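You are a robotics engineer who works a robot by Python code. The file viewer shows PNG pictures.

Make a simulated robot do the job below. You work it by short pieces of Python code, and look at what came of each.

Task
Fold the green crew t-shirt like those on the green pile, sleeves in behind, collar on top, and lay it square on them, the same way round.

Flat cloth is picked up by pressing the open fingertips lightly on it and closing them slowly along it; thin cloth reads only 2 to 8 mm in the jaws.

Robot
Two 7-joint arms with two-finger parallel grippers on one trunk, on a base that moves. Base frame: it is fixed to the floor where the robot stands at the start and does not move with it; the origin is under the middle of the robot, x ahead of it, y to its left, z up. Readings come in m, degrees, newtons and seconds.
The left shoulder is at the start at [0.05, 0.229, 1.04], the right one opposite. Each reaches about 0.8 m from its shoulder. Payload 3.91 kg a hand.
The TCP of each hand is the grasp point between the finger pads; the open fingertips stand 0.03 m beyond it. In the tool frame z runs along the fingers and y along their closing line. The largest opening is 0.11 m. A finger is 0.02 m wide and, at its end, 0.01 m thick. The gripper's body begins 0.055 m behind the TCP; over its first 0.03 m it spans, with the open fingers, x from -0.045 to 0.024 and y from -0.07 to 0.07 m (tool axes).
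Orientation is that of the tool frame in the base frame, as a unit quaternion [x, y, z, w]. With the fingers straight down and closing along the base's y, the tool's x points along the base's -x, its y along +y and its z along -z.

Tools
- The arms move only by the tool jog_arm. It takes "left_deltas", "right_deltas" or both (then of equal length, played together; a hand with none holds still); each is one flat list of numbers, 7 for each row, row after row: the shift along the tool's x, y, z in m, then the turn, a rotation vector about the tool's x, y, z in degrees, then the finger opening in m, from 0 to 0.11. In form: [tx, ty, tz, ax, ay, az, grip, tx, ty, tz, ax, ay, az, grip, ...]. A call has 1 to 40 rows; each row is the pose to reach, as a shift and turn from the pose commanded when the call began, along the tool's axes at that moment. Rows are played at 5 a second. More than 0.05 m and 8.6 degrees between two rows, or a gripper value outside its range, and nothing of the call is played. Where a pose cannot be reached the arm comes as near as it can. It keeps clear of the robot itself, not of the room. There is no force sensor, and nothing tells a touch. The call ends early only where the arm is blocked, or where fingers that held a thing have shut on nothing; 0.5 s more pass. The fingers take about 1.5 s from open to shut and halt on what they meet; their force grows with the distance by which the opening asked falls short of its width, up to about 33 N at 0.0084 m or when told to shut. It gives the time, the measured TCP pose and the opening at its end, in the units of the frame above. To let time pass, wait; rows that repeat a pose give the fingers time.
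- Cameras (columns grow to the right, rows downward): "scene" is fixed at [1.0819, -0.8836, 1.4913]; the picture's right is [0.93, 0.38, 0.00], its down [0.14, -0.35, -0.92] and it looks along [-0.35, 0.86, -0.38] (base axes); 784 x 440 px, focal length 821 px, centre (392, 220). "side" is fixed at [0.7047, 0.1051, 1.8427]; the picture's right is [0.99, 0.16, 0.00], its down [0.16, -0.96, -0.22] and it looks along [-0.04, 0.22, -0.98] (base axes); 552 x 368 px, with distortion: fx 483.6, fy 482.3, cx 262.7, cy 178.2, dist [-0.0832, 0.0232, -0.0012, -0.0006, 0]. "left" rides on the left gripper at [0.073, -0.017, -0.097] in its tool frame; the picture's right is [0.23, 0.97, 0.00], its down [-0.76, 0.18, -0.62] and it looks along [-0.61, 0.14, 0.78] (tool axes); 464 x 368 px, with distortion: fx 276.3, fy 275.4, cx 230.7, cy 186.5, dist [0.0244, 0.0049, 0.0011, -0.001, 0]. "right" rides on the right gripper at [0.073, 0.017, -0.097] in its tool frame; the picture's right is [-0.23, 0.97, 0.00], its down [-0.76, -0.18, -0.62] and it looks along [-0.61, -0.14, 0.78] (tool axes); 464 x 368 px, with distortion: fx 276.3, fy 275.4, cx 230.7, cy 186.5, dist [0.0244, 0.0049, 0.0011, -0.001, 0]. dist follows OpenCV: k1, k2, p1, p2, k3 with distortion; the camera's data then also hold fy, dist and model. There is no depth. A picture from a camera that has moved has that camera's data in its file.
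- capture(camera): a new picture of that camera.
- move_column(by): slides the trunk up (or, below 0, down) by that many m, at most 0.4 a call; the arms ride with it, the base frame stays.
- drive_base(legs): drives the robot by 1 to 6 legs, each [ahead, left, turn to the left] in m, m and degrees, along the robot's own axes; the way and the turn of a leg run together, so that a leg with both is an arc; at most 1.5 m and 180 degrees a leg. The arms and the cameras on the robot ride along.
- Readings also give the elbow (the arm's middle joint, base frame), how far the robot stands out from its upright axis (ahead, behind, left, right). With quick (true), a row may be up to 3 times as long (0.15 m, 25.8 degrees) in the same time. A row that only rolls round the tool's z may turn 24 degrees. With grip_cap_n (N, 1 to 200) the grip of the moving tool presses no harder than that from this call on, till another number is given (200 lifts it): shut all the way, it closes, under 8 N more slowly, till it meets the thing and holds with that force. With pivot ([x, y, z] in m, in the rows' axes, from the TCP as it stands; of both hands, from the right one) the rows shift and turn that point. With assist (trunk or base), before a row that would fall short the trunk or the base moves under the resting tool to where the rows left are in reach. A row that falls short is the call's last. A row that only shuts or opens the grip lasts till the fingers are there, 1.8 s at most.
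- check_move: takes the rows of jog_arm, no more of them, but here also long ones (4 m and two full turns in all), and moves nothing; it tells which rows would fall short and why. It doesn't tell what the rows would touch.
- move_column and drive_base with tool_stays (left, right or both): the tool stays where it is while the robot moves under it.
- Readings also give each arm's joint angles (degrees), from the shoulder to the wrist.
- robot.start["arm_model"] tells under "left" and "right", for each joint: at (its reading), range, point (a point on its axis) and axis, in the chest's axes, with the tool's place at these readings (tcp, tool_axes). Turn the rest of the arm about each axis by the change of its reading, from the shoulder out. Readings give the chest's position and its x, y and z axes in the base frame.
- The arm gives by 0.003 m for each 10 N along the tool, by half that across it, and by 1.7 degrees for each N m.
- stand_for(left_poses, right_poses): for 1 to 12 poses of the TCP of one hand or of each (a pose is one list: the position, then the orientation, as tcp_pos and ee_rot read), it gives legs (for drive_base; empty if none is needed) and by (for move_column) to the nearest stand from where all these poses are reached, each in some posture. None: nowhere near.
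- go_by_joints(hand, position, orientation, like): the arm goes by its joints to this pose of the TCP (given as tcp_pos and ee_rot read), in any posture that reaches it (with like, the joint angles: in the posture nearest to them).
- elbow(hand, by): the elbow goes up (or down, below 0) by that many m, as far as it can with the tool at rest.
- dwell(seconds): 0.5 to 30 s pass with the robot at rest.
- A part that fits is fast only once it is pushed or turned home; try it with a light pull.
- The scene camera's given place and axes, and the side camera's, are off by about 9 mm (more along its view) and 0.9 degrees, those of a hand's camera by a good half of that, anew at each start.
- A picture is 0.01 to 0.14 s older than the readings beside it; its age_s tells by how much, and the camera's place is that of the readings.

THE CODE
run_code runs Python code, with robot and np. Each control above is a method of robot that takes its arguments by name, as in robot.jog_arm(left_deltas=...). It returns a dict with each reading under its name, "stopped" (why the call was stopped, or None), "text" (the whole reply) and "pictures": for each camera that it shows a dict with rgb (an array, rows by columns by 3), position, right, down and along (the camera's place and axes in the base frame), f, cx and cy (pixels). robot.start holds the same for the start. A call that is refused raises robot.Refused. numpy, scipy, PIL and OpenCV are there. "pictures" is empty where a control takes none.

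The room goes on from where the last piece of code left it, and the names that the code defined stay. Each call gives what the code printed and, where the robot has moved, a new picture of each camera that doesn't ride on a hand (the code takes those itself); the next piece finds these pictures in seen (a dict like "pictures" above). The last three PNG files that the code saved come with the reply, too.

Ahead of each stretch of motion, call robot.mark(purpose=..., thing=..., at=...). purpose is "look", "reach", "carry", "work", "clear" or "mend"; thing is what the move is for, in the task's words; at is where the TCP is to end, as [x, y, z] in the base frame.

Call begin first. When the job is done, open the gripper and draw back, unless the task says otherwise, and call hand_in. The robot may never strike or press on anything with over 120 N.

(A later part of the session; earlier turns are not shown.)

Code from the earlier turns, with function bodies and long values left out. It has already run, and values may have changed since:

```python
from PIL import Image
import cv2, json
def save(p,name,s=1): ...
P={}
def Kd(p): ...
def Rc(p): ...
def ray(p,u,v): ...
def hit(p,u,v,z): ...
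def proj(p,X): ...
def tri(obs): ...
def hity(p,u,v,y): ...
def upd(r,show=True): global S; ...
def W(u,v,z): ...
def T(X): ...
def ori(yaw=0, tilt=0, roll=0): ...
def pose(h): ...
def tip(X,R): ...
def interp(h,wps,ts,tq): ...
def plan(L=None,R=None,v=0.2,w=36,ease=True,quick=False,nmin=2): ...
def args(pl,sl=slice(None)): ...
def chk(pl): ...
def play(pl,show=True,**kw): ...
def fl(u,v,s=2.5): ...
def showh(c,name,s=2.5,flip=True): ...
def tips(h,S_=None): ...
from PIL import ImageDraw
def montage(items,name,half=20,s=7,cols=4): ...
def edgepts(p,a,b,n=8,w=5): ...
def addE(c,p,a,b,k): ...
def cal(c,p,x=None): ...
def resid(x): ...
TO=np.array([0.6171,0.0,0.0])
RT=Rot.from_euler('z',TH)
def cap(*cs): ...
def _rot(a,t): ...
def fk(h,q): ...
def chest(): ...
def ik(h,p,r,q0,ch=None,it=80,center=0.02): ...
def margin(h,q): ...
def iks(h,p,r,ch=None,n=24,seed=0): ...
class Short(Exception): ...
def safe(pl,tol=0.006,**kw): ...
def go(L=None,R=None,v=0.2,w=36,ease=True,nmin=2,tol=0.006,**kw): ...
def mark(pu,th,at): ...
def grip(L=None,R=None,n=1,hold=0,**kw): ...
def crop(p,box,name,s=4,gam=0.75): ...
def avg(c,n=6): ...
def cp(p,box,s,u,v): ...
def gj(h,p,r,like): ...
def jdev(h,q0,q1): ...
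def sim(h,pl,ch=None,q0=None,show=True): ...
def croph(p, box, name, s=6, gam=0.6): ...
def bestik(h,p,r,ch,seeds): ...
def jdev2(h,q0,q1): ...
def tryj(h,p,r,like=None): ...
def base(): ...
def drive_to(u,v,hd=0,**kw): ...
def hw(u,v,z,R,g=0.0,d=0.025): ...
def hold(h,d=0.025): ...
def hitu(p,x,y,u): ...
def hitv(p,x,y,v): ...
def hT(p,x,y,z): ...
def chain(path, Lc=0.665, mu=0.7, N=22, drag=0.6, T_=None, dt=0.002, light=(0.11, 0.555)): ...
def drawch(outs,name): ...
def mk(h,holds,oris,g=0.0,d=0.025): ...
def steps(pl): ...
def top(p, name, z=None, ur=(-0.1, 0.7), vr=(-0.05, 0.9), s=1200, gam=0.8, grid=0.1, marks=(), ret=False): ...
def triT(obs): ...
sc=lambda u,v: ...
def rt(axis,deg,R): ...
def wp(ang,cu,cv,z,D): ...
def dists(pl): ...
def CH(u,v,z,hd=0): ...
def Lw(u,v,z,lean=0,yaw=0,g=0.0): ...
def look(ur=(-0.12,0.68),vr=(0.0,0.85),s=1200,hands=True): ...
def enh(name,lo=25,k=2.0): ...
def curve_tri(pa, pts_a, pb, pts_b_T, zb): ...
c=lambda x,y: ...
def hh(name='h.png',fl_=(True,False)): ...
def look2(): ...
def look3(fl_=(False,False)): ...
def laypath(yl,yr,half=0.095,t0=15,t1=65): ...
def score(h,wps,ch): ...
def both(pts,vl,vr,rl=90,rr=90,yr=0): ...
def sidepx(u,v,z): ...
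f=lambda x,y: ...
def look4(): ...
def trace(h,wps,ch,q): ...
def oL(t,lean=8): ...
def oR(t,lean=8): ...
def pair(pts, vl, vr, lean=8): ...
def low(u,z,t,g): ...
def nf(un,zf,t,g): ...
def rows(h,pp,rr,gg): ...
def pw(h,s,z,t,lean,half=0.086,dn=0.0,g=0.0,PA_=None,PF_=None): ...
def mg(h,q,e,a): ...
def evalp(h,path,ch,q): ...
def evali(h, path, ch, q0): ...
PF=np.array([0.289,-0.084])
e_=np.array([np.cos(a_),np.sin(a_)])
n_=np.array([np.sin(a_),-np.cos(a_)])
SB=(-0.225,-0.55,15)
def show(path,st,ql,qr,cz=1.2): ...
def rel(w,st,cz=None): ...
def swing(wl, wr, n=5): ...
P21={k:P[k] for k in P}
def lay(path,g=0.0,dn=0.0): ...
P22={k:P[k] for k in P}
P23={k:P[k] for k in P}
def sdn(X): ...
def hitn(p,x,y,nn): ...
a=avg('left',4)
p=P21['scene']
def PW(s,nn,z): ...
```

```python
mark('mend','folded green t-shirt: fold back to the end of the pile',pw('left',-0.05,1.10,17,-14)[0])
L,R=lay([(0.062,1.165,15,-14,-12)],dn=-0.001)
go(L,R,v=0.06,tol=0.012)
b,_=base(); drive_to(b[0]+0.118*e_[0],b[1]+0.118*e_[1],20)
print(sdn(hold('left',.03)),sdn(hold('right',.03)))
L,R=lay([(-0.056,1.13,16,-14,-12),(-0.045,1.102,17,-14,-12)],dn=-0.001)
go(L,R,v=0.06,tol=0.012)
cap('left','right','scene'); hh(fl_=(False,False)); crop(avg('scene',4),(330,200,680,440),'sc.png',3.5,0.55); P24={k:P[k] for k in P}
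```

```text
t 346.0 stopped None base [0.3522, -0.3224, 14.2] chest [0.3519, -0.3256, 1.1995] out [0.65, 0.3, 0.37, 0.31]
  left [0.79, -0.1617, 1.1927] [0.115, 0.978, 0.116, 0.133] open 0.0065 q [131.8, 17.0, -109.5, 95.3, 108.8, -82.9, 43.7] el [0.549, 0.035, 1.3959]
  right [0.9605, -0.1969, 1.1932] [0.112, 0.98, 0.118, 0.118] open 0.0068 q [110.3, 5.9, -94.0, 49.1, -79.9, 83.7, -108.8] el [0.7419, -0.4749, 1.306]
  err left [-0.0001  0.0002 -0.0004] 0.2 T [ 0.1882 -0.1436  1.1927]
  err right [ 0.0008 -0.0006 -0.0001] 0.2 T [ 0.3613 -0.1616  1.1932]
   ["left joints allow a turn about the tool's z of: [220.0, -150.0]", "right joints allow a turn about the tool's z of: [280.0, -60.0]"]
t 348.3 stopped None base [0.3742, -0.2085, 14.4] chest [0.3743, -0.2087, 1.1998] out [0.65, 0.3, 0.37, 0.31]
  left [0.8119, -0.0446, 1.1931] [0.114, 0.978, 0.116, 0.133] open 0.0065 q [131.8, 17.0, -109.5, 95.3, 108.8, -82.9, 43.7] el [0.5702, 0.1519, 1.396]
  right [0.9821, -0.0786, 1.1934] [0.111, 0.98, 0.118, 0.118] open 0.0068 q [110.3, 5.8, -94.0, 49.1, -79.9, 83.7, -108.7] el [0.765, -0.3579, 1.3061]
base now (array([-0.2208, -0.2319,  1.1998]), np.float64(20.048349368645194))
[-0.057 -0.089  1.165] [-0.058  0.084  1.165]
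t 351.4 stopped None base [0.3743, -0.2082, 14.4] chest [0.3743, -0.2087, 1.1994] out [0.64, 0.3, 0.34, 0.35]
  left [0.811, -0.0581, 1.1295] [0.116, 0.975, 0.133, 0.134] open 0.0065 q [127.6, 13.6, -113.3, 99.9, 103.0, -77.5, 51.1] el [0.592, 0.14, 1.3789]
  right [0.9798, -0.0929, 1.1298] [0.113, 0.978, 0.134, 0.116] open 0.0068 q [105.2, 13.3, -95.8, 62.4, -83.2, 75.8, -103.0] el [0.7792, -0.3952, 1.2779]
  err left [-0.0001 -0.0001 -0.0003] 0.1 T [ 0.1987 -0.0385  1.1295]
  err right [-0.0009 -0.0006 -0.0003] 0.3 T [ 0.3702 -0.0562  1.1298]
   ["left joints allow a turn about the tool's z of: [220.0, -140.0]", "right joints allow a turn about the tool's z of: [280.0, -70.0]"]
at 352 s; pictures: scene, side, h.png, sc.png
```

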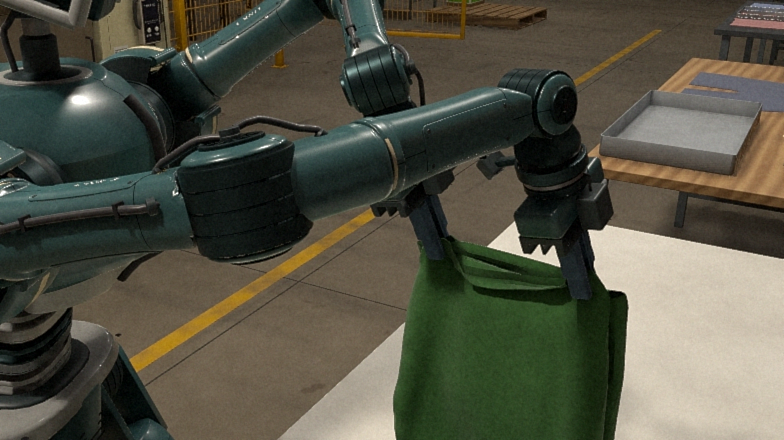

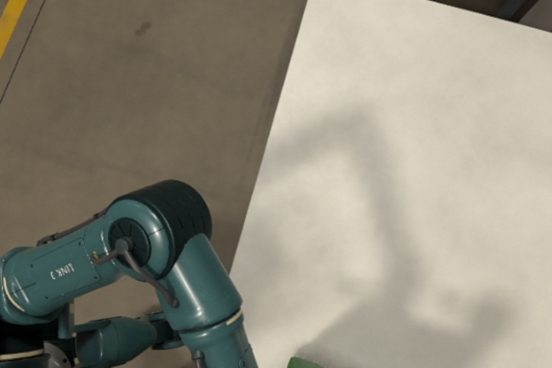

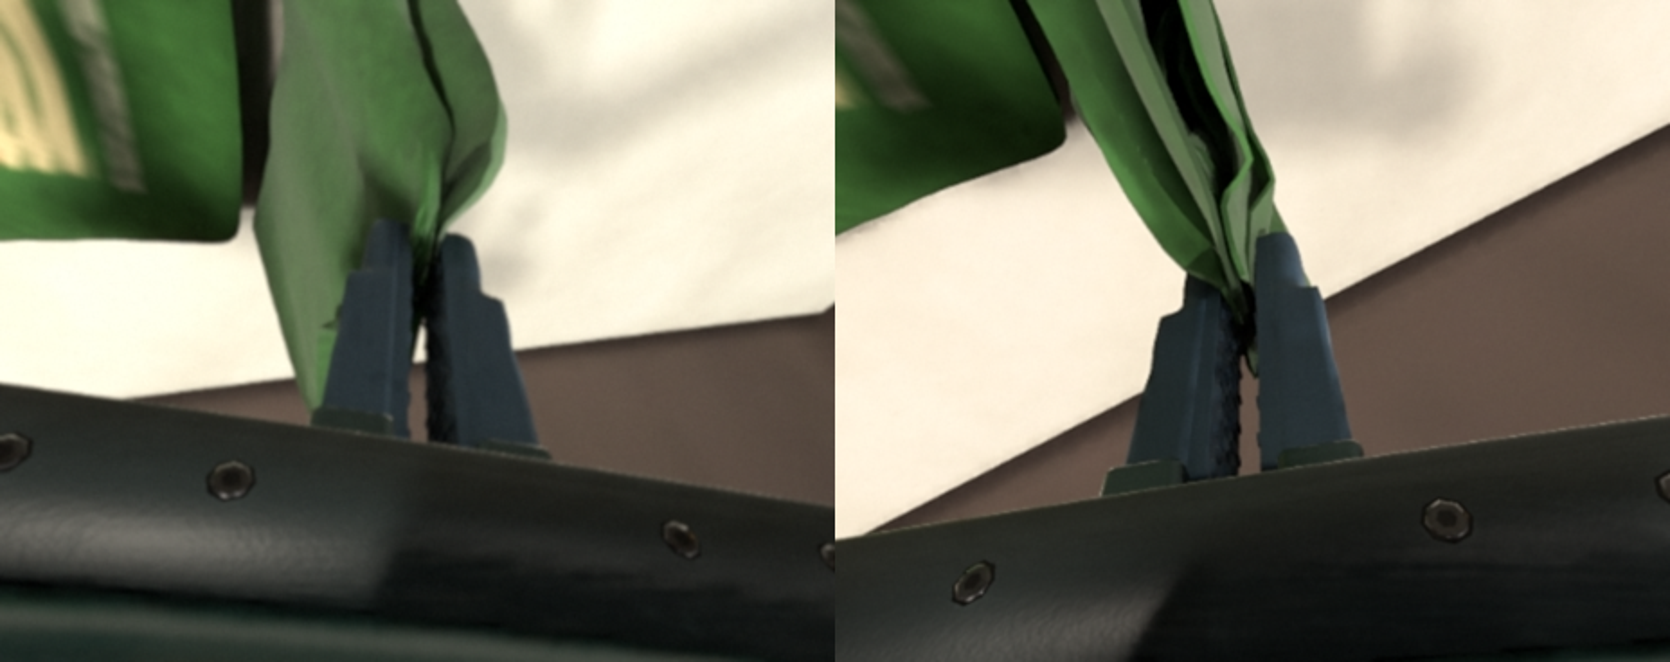

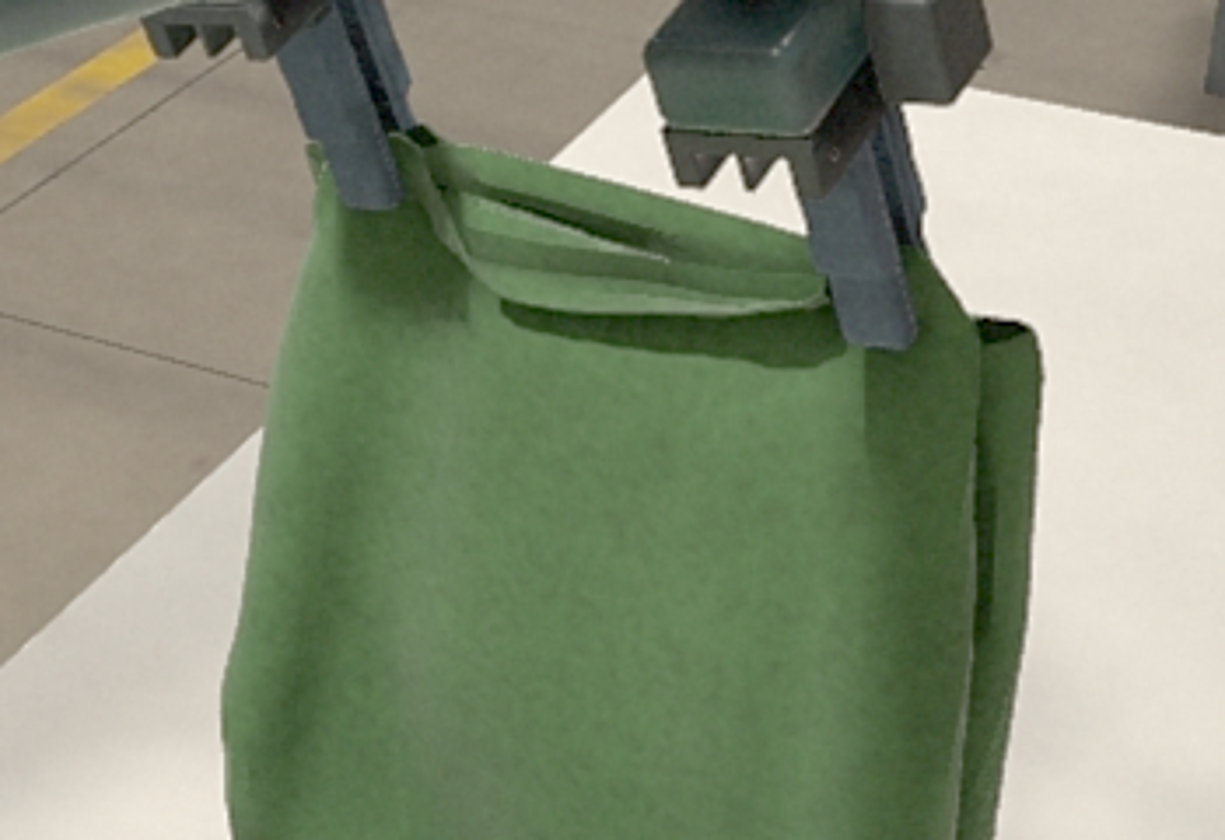

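```python
print('text end',triT([(P['left'],128/1.8,192/1.8),(P['right'],(912-835)/1.8,110/1.8)]), 'corner',triT([(P['left'],235/1.8,238/1.8),(P['right'],(1064-835)/1.8,143/1.8)]))
mark('carry','folded green t-shirt onto the green pile',pw('left',0.285,0.90,48,-15)[0])
b,_=base(); drive_to(b[0]-0.135*e_[0],b[1]-0.135*e_[1],20)
print(sdn(hold('left',.03)),sdn(hold('right',.03)))
cap('left','right','scene','side'); hh(fl_=(False,False)); crop(avg('scene',4),(300,220,650,440),'sc.png',3.5,0.55); P25={k:P[k] for k in P}
```

```text
text end (array([ 0.366 , -0.1714,  0.0684]), [array([-2.2,  0.7]), array([ 2.1, -1.7])]) corner (array([ 0.4201, -0.1091,  0.0666]), [array([-3.1,  1. ]), array([ 3.1, -2.6])])
t 353.9 stopped None base [0.3458, -0.3394, 14.4] chest [0.3474, -0.3392, 1.1989] out [0.64, 0.3, 0.35, 0.35]
  left [0.7847, -0.1889, 1.1295] [0.117, 0.975, 0.133, 0.135] open 0.0065 q [127.6, 13.6, -113.4, 99.8, 102.9, -77.5, 51.1] el [0.565, 0.008, 1.3792]
  right [0.953, -0.2246, 1.1296] [0.114, 0.978, 0.133, 0.116] open 0.0068 q [105.2, 13.3, -95.8, 62.4, -83.2, 75.8, -103.0] el [0.7519, -0.527, 1.2769]
base now (array([-0.2345, -0.3644,  1.1989]), np.float64(19.9649575530303))
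[ 0.089 -0.087  1.102] [0.09  0.084 1.101]
at 354 s; pictures: scene, side, h.png, sc.png
```

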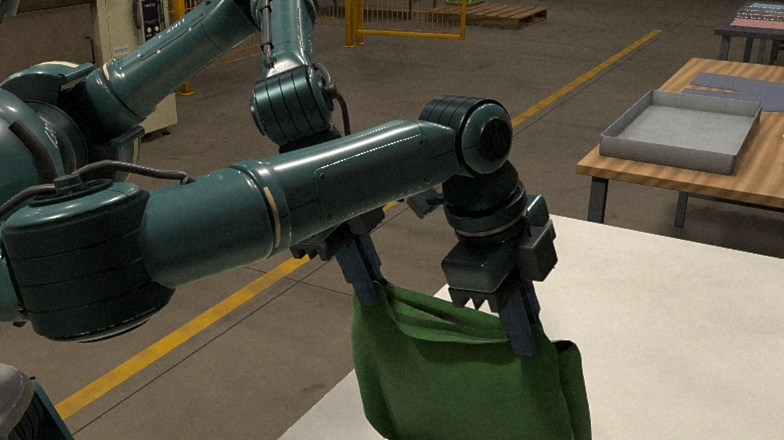

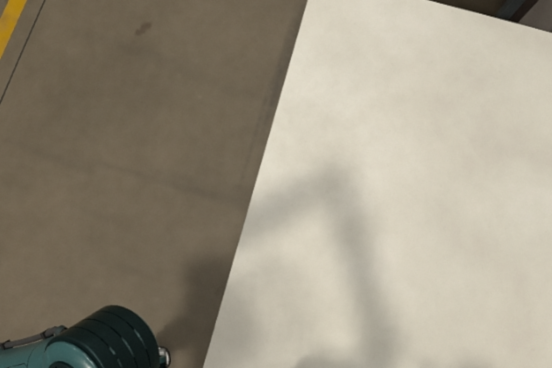

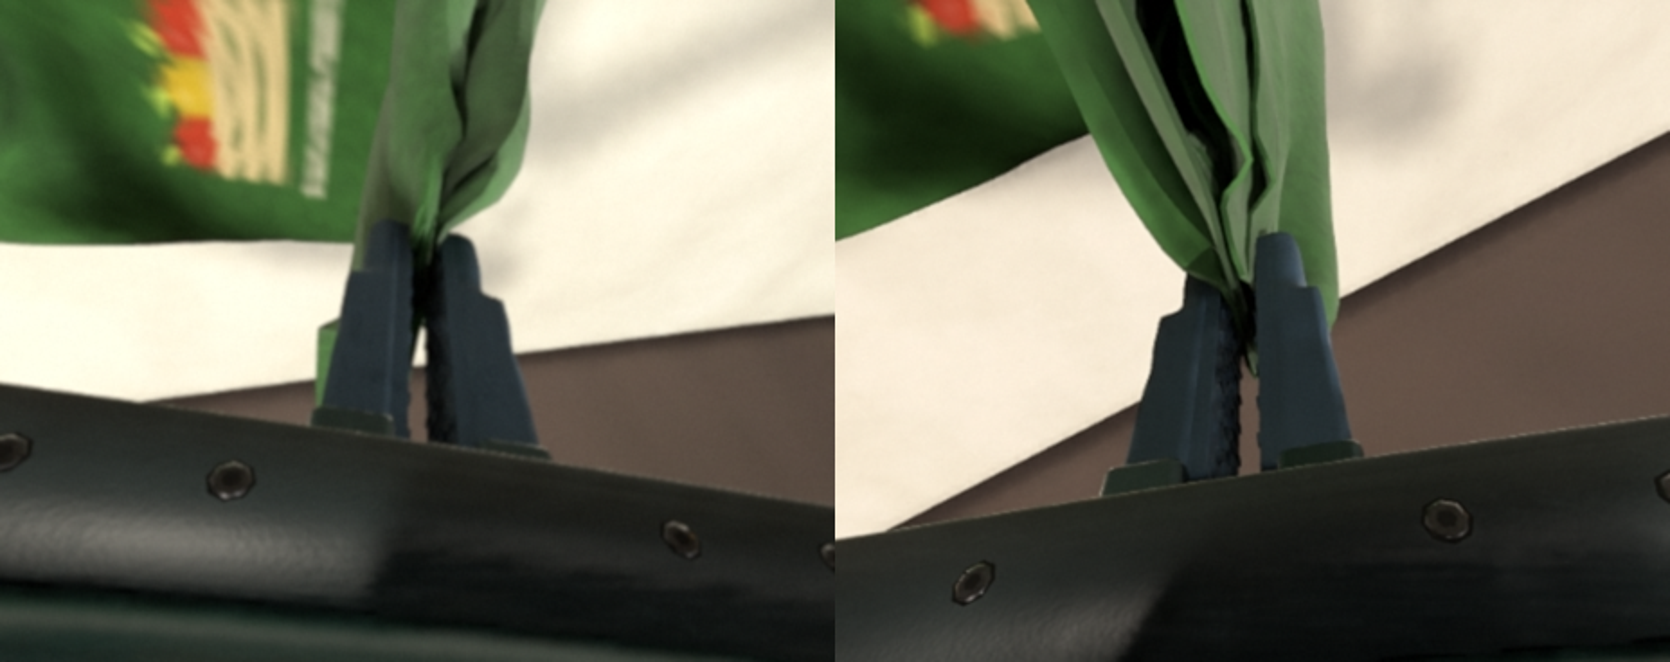

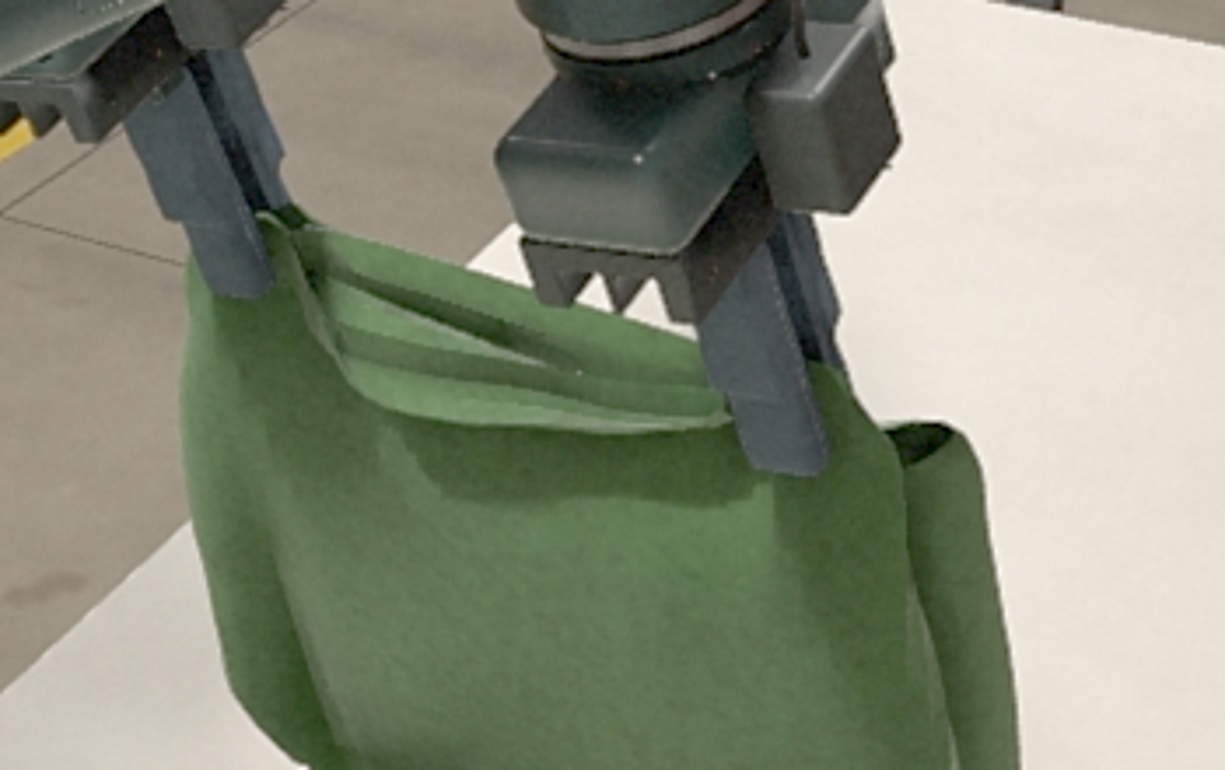

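```python
L,R=lay([(0.138,1.062,27,-16,-12),(0.172,1.03,35,-18,-12)],dn=-0.001)
go(L,R,v=0.07,tol=0.012)
cap('left','right'); P26={k:P[k] for k in P}; hh('h0.png',fl_=(False,False))
drive_to(*SB,tool_stays='both')
print(sdn(hold('left',.03)),sdn(hold('right',.03)))
cap('left','right','scene'); hh(fl_=(False,False)); crop(avg('scene',4),(280,240,630,440),'sc.png',3.5,0.55); P27={k:P[k] for k in P}
```

```text
t 357.4 stopped None base [0.3458, -0.3399, 14.4] chest [0.3472, -0.3403, 1.1984] out [0.6, 0.3, 0.3, 0.49]
  left [0.7657, -0.2782, 1.0532] [0.14, 0.933, 0.28, 0.177] open 0.0065 q [124.8, -12.9, -118.7, 96.5, 95.0, -80.9, 69.4] el [0.6031, -0.128, 1.3611]
  right [0.9362, -0.314, 1.0538] [0.124, 0.941, 0.288, 0.127] open 0.0068 q [94.8, 41.8, -95.3, 93.4, -91.8, 51.3, -97.5] el [0.735, -0.6758, 1.2169]
  err left [ 0.0011 -0.0002 -0.0002] 0.2 T [ 0.1756 -0.262   1.0532]
  err right [ 0.0002 -0.0009 -0.0002] 0.3 T [ 0.3489 -0.2806  1.0538]
   ["left joints allow a turn about the tool's z of: [240.0, -100.0]", "right joints allow a turn about the tool's z of: [270.0, -70.0]"]
t 361.9 stopped None base [0.3397, -0.5229, 9.4] chest [0.3384, -0.5235, 1.1999] out [0.65, 0.3, 0.39, 0.3]
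  left [0.7651, -0.276, 1.0527] [0.142, 0.932, 0.28, 0.179] open 0.0065 q [131.5, 19.7, -136.1, 119.0, 80.1, -71.5, 65.2] el [0.5642, -0.1621, 1.3851]
  right [0.9359, -0.3115, 1.054] [0.124, 0.941, 0.288, 0.13] open 0.0068 q [92.4, -0.5, -93.3, 54.4, -90.5, 52.1, -99.5] el [0.7271, -0.6689, 1.2119]
base now (array([-0.225 , -0.5487,  1.1999]), np.float64(15.041608602867337))
[ 0.17  -0.087  1.029] [0.17  0.085 1.03 ]
at 362 s; pictures: scene, side, h0.png, h.png, sc.png
```

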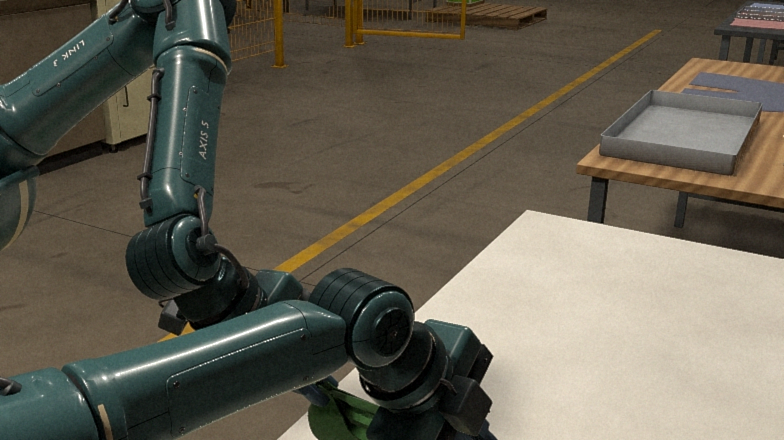

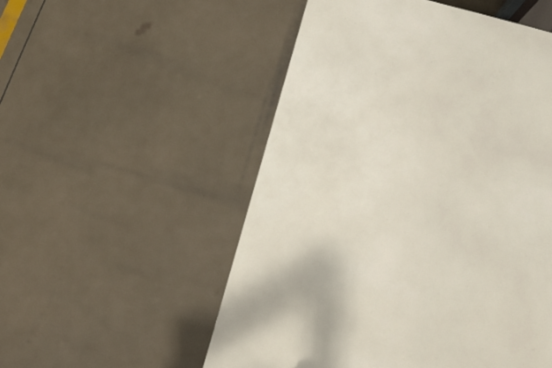

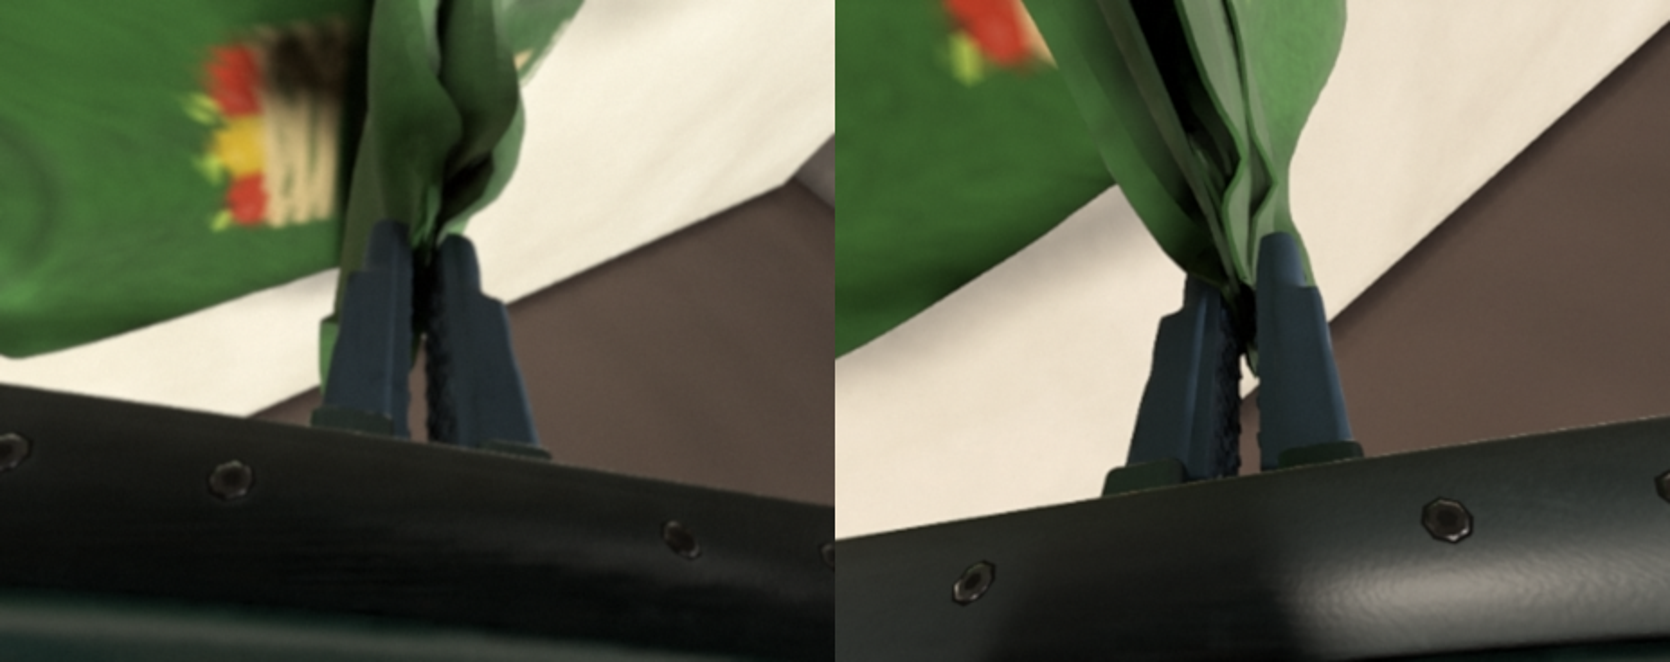

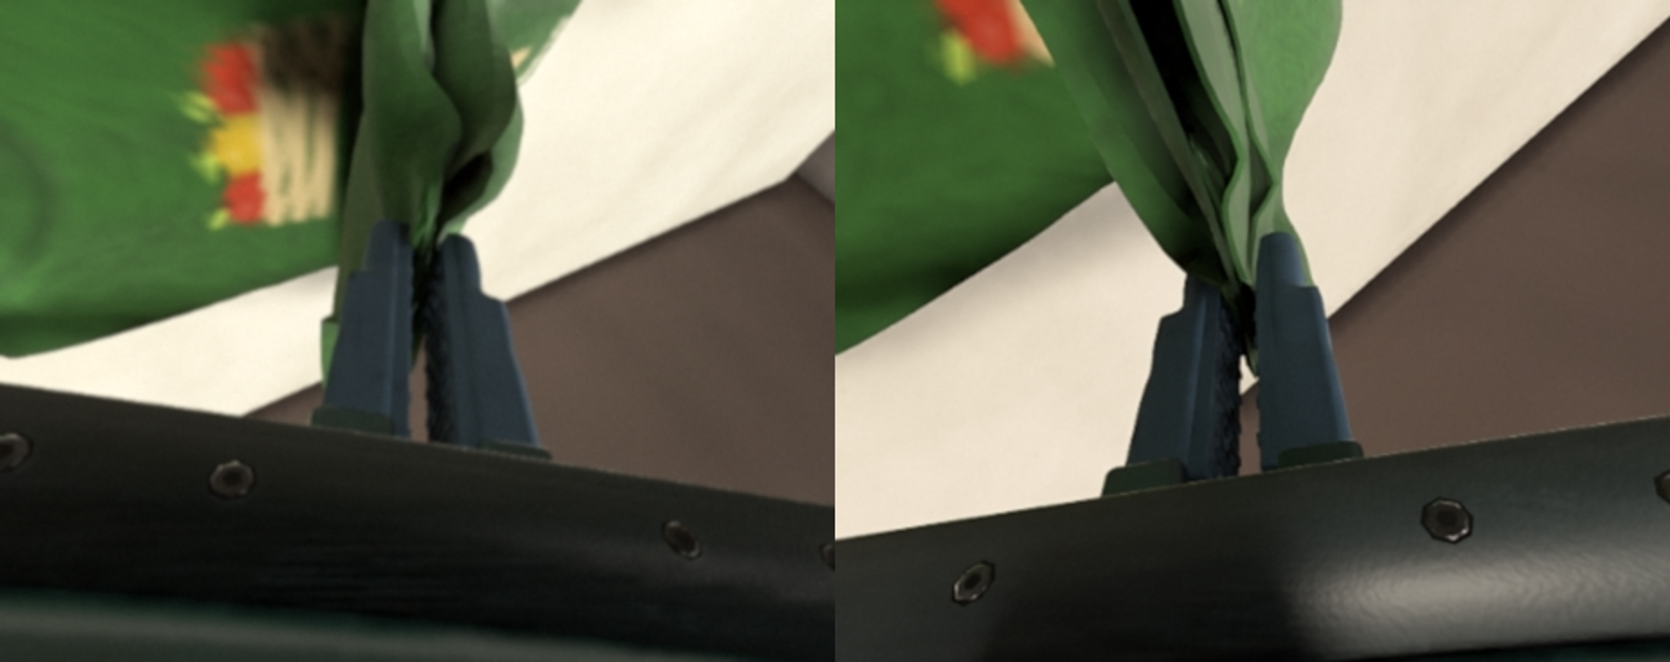

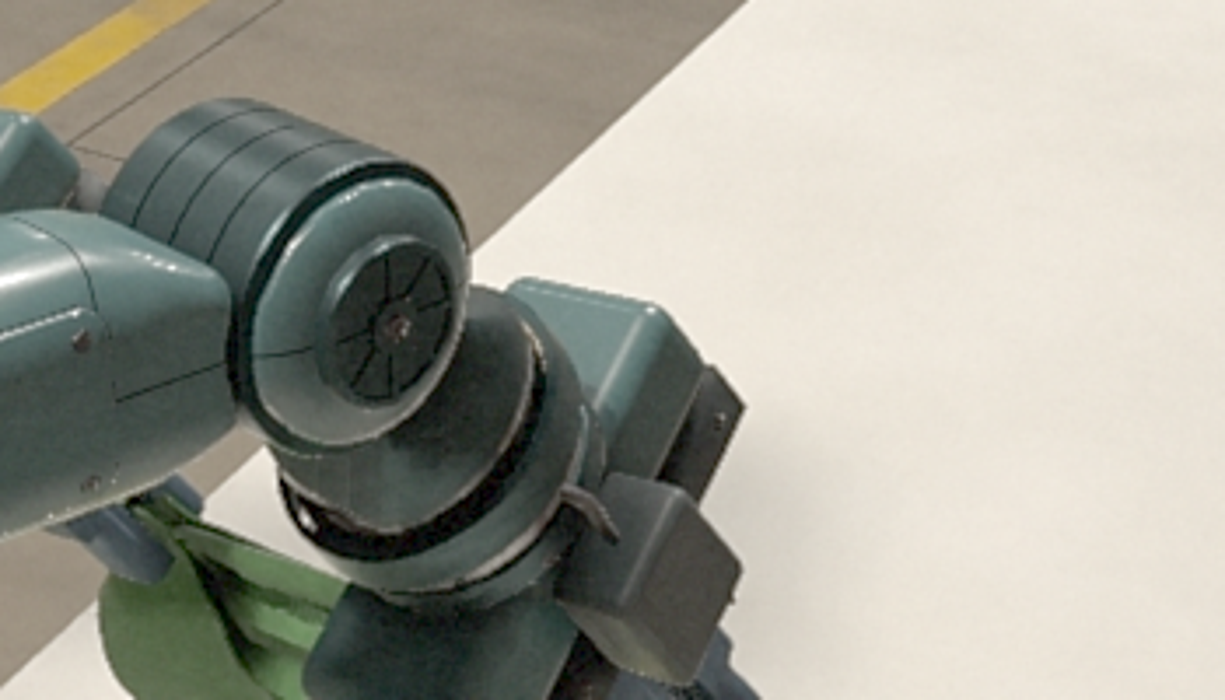

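```python
for z in(0.88,0.90,0.92):
    print(z,'L',[sdn(hT(P['left'],x/1.8,y/1.8,z)) for x,y in((581,2),(550,48),(522,84))],'R',[sdn(hT(P['right'],(x-835)/1.8,y/1.8,z)) for x,y in((1340,2),(1332,60),(1295,130))])
L,R=lay([(0.213,0.985,42,-17,-9),(0.248,0.94,47,-15,-5)],dn=-0.001)
pl=plan(L,R,v=0.07); chk(pl); _=sim('left',pl); _=sim('right',pl)
```

```text
0.88 L [array([-0.044, -0.069,  0.88 ]), array([-0.034, -0.042,  0.88 ]), array([-0.022, -0.02 ,  0.88 ])] R [array([-0.011,  0.105,  0.88 ]), array([-0.001,  0.133,  0.88 ]), array([0.036, 0.16 , 0.88 ])]
0.9 L [array([-0.018, -0.08 ,  0.9  ]), array([-0.009, -0.056,  0.9  ]), array([ 0.002, -0.035,  0.9  ])] R [array([0.008, 0.095, 0.9  ]), array([0.017, 0.121, 0.9  ]), array([0.051, 0.146, 0.9  ])]
0.92 L [array([ 0.008, -0.091,  0.92 ]), array([ 0.016, -0.07 ,  0.92 ]), array([ 0.026, -0.051,  0.92 ])] R [array([0.027, 0.086, 0.92 ]), array([0.035, 0.109, 0.92 ]), array([0.065, 0.132, 0.92 ])]
check 9 rows: every row is in reach
0 [ 121.   25. -125.  119.   74.  -84.   64.] 0.0 0.0 [ 0.58 -0.13  1.34]
4 [ 107.   15. -120.  114.   68.  -97.   72.] 0.0 0.0 [ 0.63 -0.18  1.28]
8 [ 102.    5. -123.  107.   68.  -99.   77.] 0.0 0.0 [ 0.65 -0.23  1.25]
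0 [ 91.   2. -92.  57. -92.  51. -99.] 0.0 0.0 [ 0.73 -0.68  1.2 ]
4 [  82.   14.  -89.   70.  -96.   43. -100.] 0.0 0.0 [ 0.73 -0.75  1.16]
8 [  74.   20.  -85.   73.  -93.   39. -110.] 0.0 0.0 [ 0.72 -0.78  1.12]
at 362 s; pictures: scene, side
```

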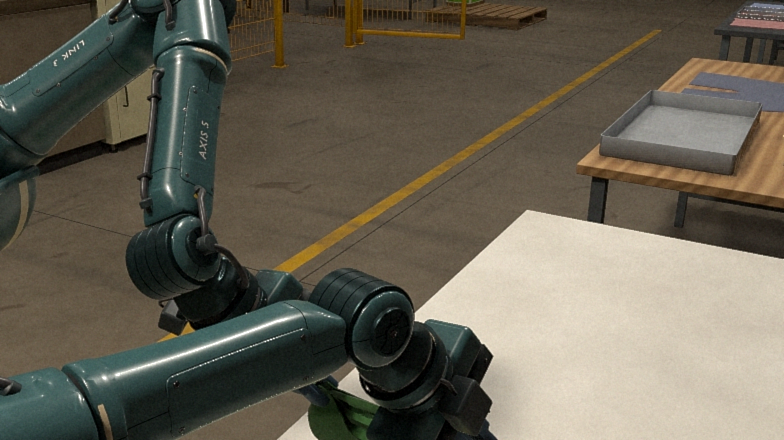

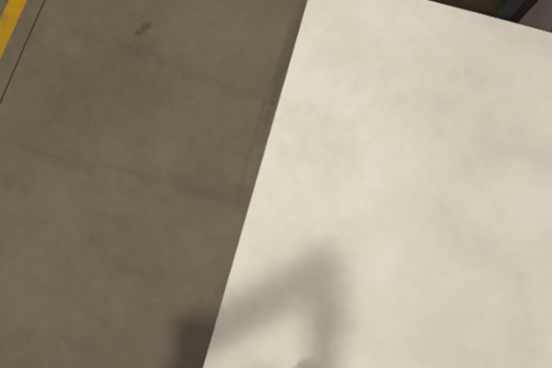

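```python
safe(pl,0.012)
print(sdn(hold('left',.03)),sdn(hold('right',.03)))
cap('left','right','scene'); hh(fl_=(False,False)); P28={k:P[k] for k in P}
```

```text
t 364.3 stopped None base [0.3397, -0.523, 9.4] chest [0.3381, -0.5235, 1.2003] out [0.62, 0.3, 0.3, 0.38]
  left [0.7499, -0.357, 0.9597] [0.142, 0.901, 0.379, 0.158] open 0.0065 q [110.0, -1.4, -131.6, 107.5, 76.1, -88.5, 80.1] el [0.6459, -0.264, 1.2939]
  right [0.9234, -0.3929, 0.9601] [0.106, 0.91, 0.392, 0.08] open 0.0068 q [77.6, 19.9, -90.9, 72.4, -88.1, 35.3, -110.7] el [0.726, -0.78, 1.1359]
  err left [-0.0001  0.0005 -0.0001] 0.3 T [ 0.1678 -0.342   0.9597]
  err right [-0.0001  0.0004 -0.0003] 0.3 T [ 0.344  -0.3604  0.9601]
   ["left joints allow a turn about the tool's z of: [250.0, -100.0]", "right joints allow a turn about the tool's z of: [360.0, -60.0]"]
[ 0.248 -0.087  0.94 ] [0.248 0.085 0.94 ]
at 364 s; pictures: scene, side, h.png
```

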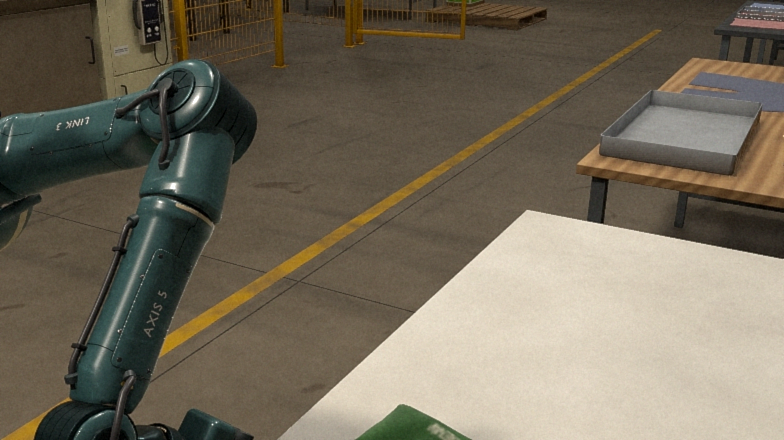

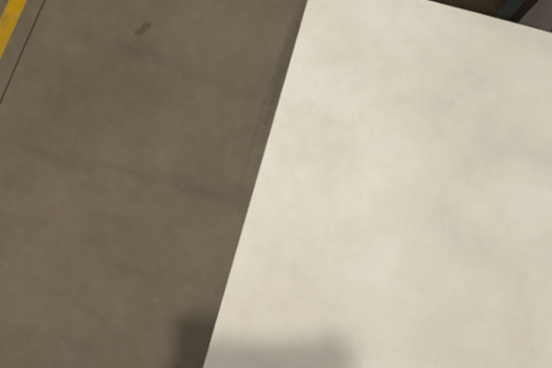

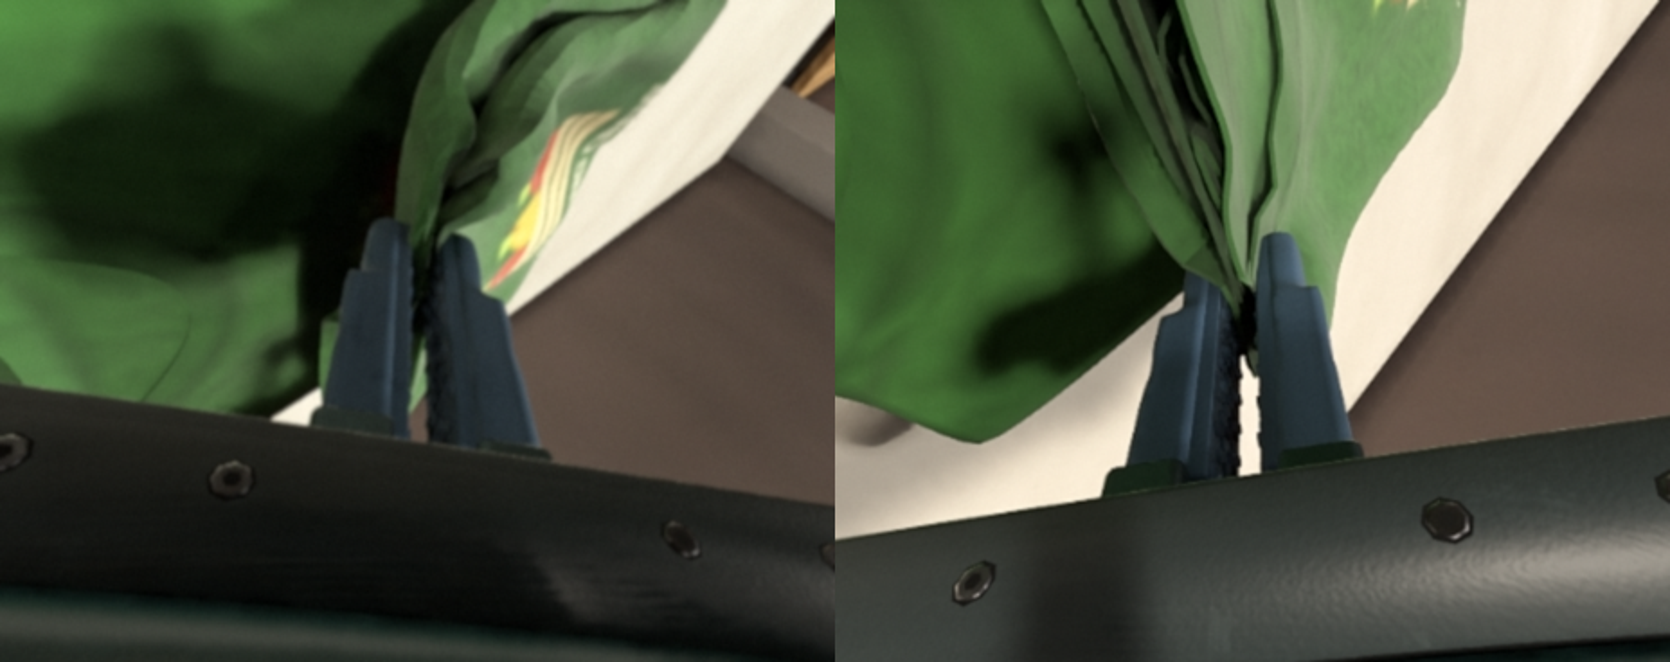

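```python
sc=avg('scene',6); crop(sc,(340,390,500,440),'sc.png',7,0.55)
crop(avg('left',4),(250,0,464,180),'a.png',5,0.7)
for z in(0.88,0.90,0.91,0.92):
    print(z,'corner',sdn(hT(sc,401,404,z)),'edge',sdn(hT(sc,470,438,z)),'side',sdn(hT(sc,358,438,z)),'text',sdn(hT(sc,430,428,z)),'| L',[sdn(hT(P['left'],x/1.8,y/1.8,z)) for x,y in((725,2),(650,98))],'R',[sdn(hT(P['right'],(x-835)/1.8,y/1.8,z)) for x,y in((1465,5),(1455,75),(1370,200))])
print('pile shoulder far',[sdn(hT(P['right'],(980-835)/1.8,442/1.8,z)) for z in(0.845,0.86,0.87)])
```

```text
0.88 corner [-0.035 -0.132  0.88 ] edge [-0.023 -0.026  0.88 ] side [ 0.054 -0.136  0.88 ] text [-0.013 -0.076  0.88 ] | L [array([-0.108, -0.088,  0.88 ]), array([-0.078, -0.026,  0.88 ])] R [array([-0.015,  0.098,  0.88 ]), array([-0.008,  0.134,  0.88 ]), array([0.096, 0.164, 0.88 ])]
0.9 corner [-0.01  -0.117  0.9  ] edge [ 0.001 -0.014  0.9  ] side [ 0.075 -0.121  0.9  ] text [ 0.011 -0.062  0.9  ] | L [array([-0.032, -0.105,  0.9  ]), array([-0.007, -0.054,  0.9  ])] R [array([0.029, 0.085, 0.9  ]), array([0.036, 0.117, 0.9  ]), array([0.126, 0.143, 0.9  ])]
0.91 corner [ 0.002 -0.109  0.91 ] edge [ 0.013 -0.008  0.91 ] side [ 0.086 -0.113  0.91 ] text [ 0.023 -0.056  0.91 ] | L [array([ 0.006, -0.113,  0.91 ]), array([ 0.028, -0.067,  0.91 ])] R [array([0.052, 0.079, 0.91 ]), array([0.058, 0.108, 0.91 ]), array([0.141, 0.132, 0.91 ])]
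0.92 corner [ 0.015 -0.101  0.92 ] edge [ 0.025 -0.002  0.92 ] side [ 0.097 -0.105  0.92 ] text [ 0.035 -0.049  0.92 ] | L [array([ 0.044, -0.122,  0.92 ]), array([ 0.064, -0.081,  0.92 ])] R [array([0.074, 0.073, 0.92 ]), array([0.08 , 0.099, 0.92 ]), array([0.156, 0.121, 0.92 ])]
pile shoulder far [array([0.332, 0.147, 0.845]), array([0.331, 0.135, 0.86 ]), array([0.33 , 0.127, 0.87 ])]
at 364 s; pictures: sc.png, a.png
```

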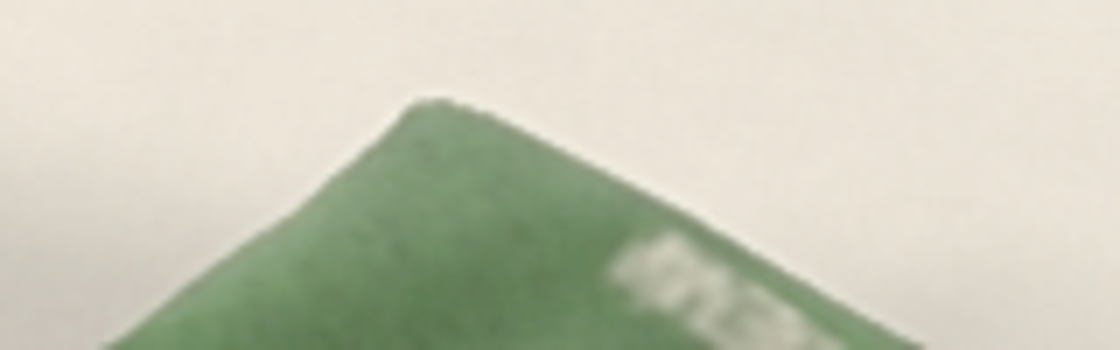

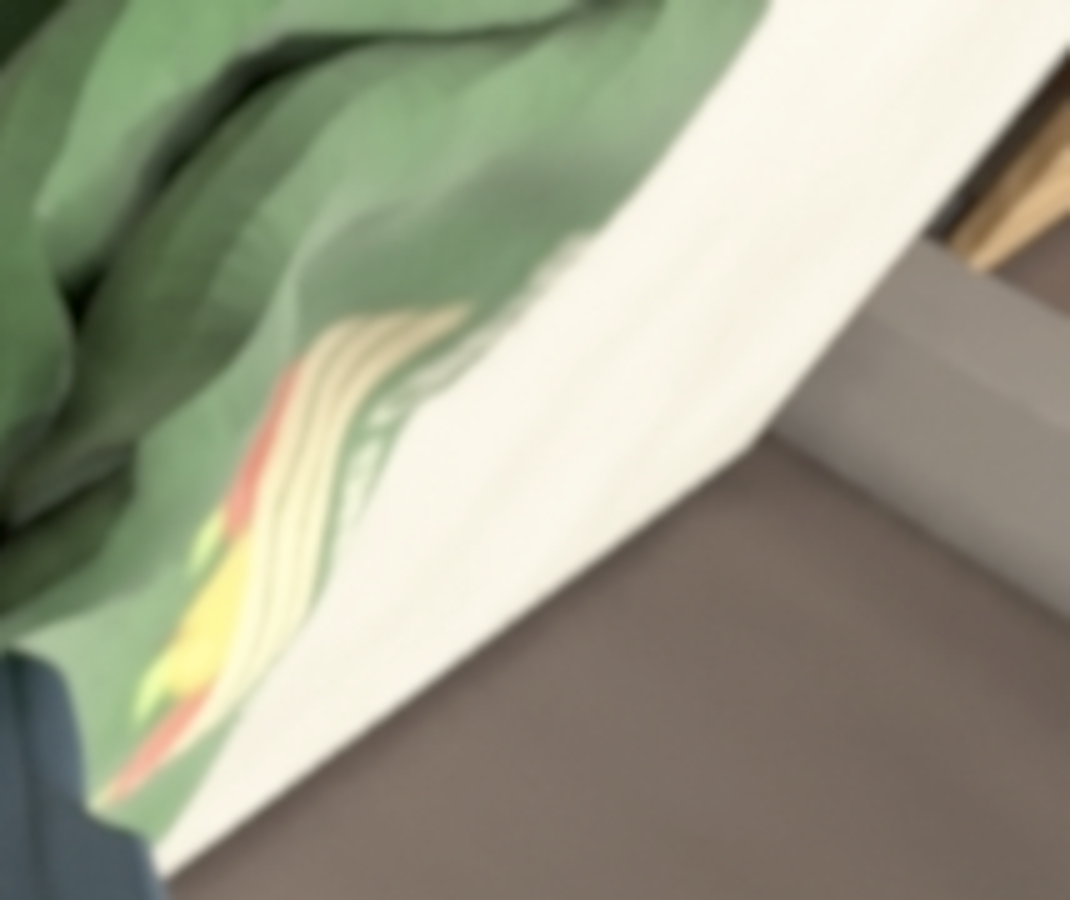

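```python
L,R=lay([(0.258,0.913,49,-14,-3),(0.263,0.894,50,-12,0)],dn=-0.001)
go(L,R,v=0.05,tol=0.012)
mark('clear','folded green t-shirt',pw('left',0.345,0.93,50,-10)[0])
grip(L=0.03,R=0.03)
L,R=lay([(0.29,0.895,50,-12,0),(0.318,0.905,50,-11,0),(0.34,0.935,48,-10,0)],g=[0.033,0.036,0.04],dn=-0.001)
go(L,R,v=0.06,tol=0.012)
cap('left','right','scene'); hh(fl_=(False,False)); P29={k:P[k] for k in P}
```

```text
t 366.1 stopped None base [0.3397, -0.523, 9.4] chest [0.3384, -0.5233, 1.1987] out [0.63, 0.3, 0.3, 0.38]
  left [0.7484, -0.3738, 0.9126] [0.135, 0.892, 0.408, 0.137] open 0.0065 q [100.4, -6.6, -132.6, 98.5, 74.8, -92.9, 80.4] el [0.658, -0.2899, 1.2409]
  right [0.9232, -0.4094, 0.9137] [0.09, 0.902, 0.42, 0.041] open 0.0068 q [68.9, 20.5, -84.7, 66.5, -77.5, 36.3, -129.8] el [0.7141, -0.7851, 1.093]
  err left [ 0.0001 -0.     -0.0003] 0.2 T [ 0.168  -0.3588  0.9126]
  err right [0.0003 0.0002 0.0004] 0.1 T [ 0.3454 -0.3768  0.9137]
   ["left joints allow a turn about the tool's z of: [250.0, -100.0]", "right joints allow a turn about the tool's z of: [360.0, -40.0]"]
grip 0.0295 0.0299 None 367.2
t 369.4 stopped None base [0.3397, -0.523, 9.4] chest [0.3383, -0.5234, 1.1988] out [0.6, 0.3, 0.3, 0.46]
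  left [0.7338, -0.4492, 0.955] [0.125, 0.902, 0.394, 0.123] open 0.04 q [102.4, -14.0, -122.8, 93.1, 83.6, -99.7, 79.0] el [0.6542, -0.3319, 1.252]
  right [0.9072, -0.4845, 0.9546] [0.094, 0.908, 0.407, 0.04] open 0.04 q [72.2, 35.4, -84.4, 82.9, -78.6, 40.1, -124.4] el [0.7, -0.8619, 1.1201]
  err left [-0.0004 -0.0003  0.0002] 0.4 T [ 0.161  -0.4353  0.955 ]
  err right [-0.0006 -0.0001 -0.0005] 0.5 T [ 0.337  -0.4531  0.9546]
   ["left joints allow a turn about the tool's z of: [250.0, -90.0]", "right joints allow a turn about the tool's z of: [360.0, -40.0]"]
at 369 s; pictures: scene, side, h.png
```

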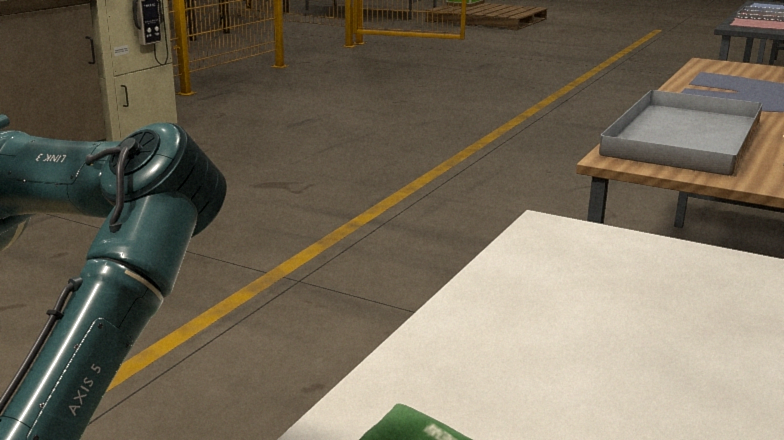

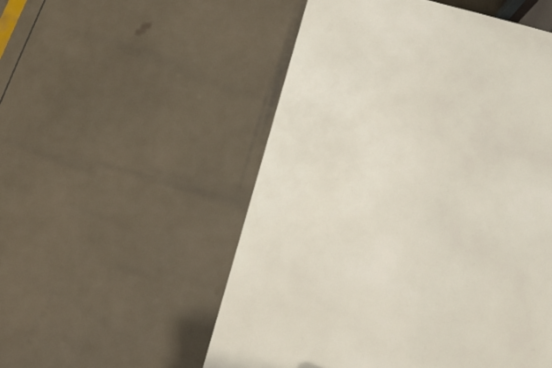

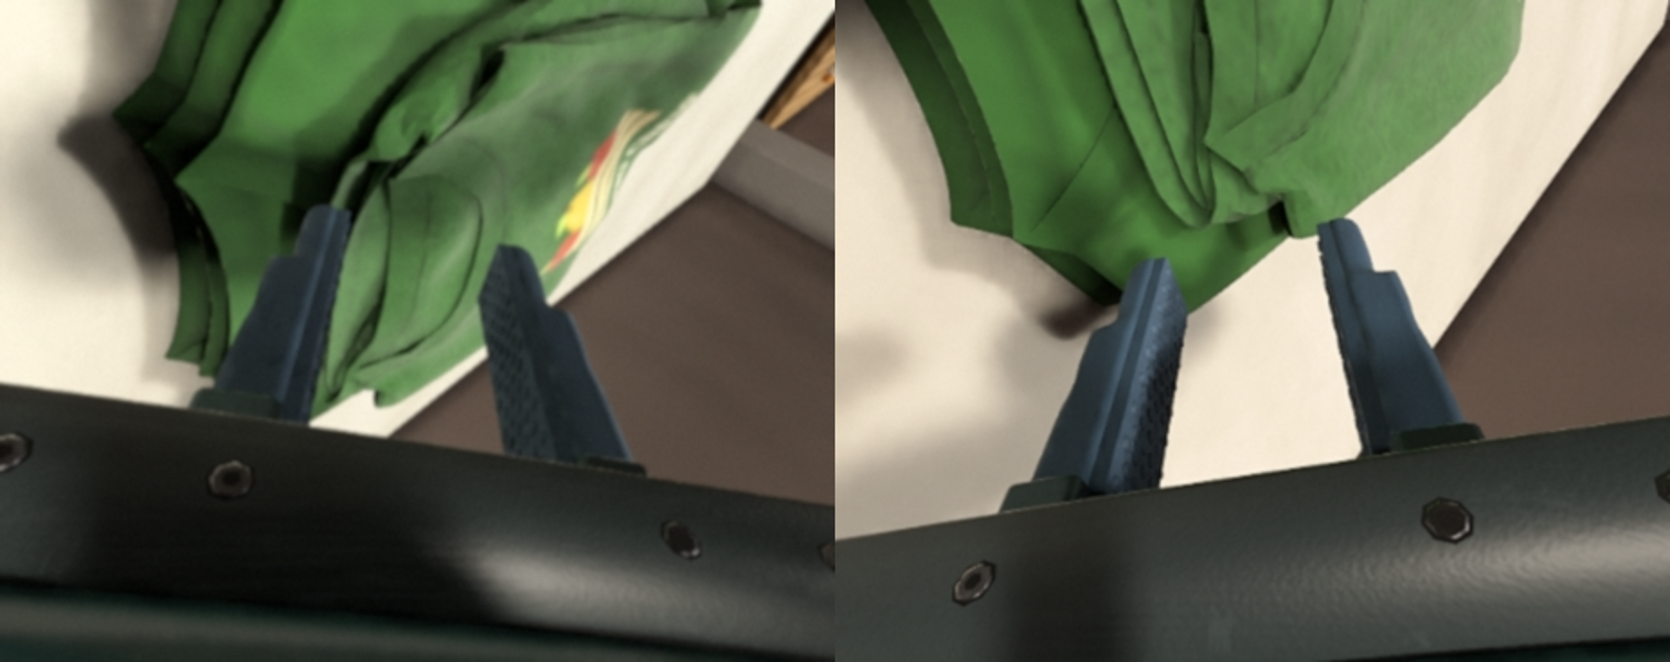

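```python
P29['left']=avg('left',5); P29['right']=avg('right',5)
crop(P29['left'],(60,0,440,260),'a.png',3.2,0.6)
crop(P29['right'],(40,0,400,200),'b.png',3.4,0.6)
def topP(p,name,z,sr=(-0.05,0.42),nr=(-0.2,0.2),s=2200,gam=0.65,ret=False):
    # pile frame: s to the right, n up
    Wd=int((sr[1]-sr[0])*s); Hh=int((nr[1]-nr[0])*s)
    ss,nn=np.meshgrid(sr[0]+(np.arange(Wd)+.5)/s,nr[1]-(np.arange(Hh)+.5)/s)
    U=PF[None]-ss.ravel()[:,None]*e_+nn.ravel()[:,None]*n_
    X=TO+RT.apply(np.c_[U,np.full(len(U),z)])
    Xc=(X-p['position'])@Rc(p).T; K,d=Kd(p); x=Xc[:,0]/Xc[:,2]; y=Xc[:,1]/Xc[:,2]; r2=x*x+y*y; k=1+d[0]*r2+d[1]*r2*r2
    mx=K[0,0]*(x*k+2*d[2]*x*y+d[3]*(r2+2*x*x))+K[0,2]; my=K[1,1]*(y*k+d[2]*(r2+2*y*y)+2*d[3]*x*y)+K[1,2]; mx[Xc[:,2]<0.01]=-10
    a=cv2.remap(p['rgb'],mx.reshape(Hh,Wd).astype('f4'),my.reshape(Hh,Wd).astype('f4'),cv2.INTER_CUBIC)
    im=Image.fromarray((255*(a/255.)**gam).astype('uint8')); dr=ImageDraw.Draw(im)
    for a_ in np.arange(np.ceil(sr[0]/.05-1e-6),sr[1]/.05)*.05:
        dr.text(((a_-sr[0])*s+2,2),'s%.2f'%a_,fill='red')
        for b_ in np.arange(np.ceil(nr[0]/.05-1e-6),nr[1]/.05)*.05:
            x,y=(a_-sr[0])*s,(nr[1]-b_)*s; dr.line([x-4,y,x+4,y],fill='red'); dr.line([x,y-4,x,y+4],fill='red'); dr.text((2,y-11),'n%.2f'%b_,fill='red')
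    if ret: return im
    im.save(name)
a=[topP(P29[h],None,0.885,(0.1,0.42),(-0.17,0.19),2400,ret=True) for h in('left','right')]
Image.fromarray(np.hstack([np.array(x) for x in a])).save('t.png')
print(sdn(T(P29['left']['position'])),sdn(T(P29['right']['position'])))
```

```text
[ 0.434 -0.178  0.995] [0.421 0.013 1.029]
at 369 s; pictures: a.png, b.png, t.png
```

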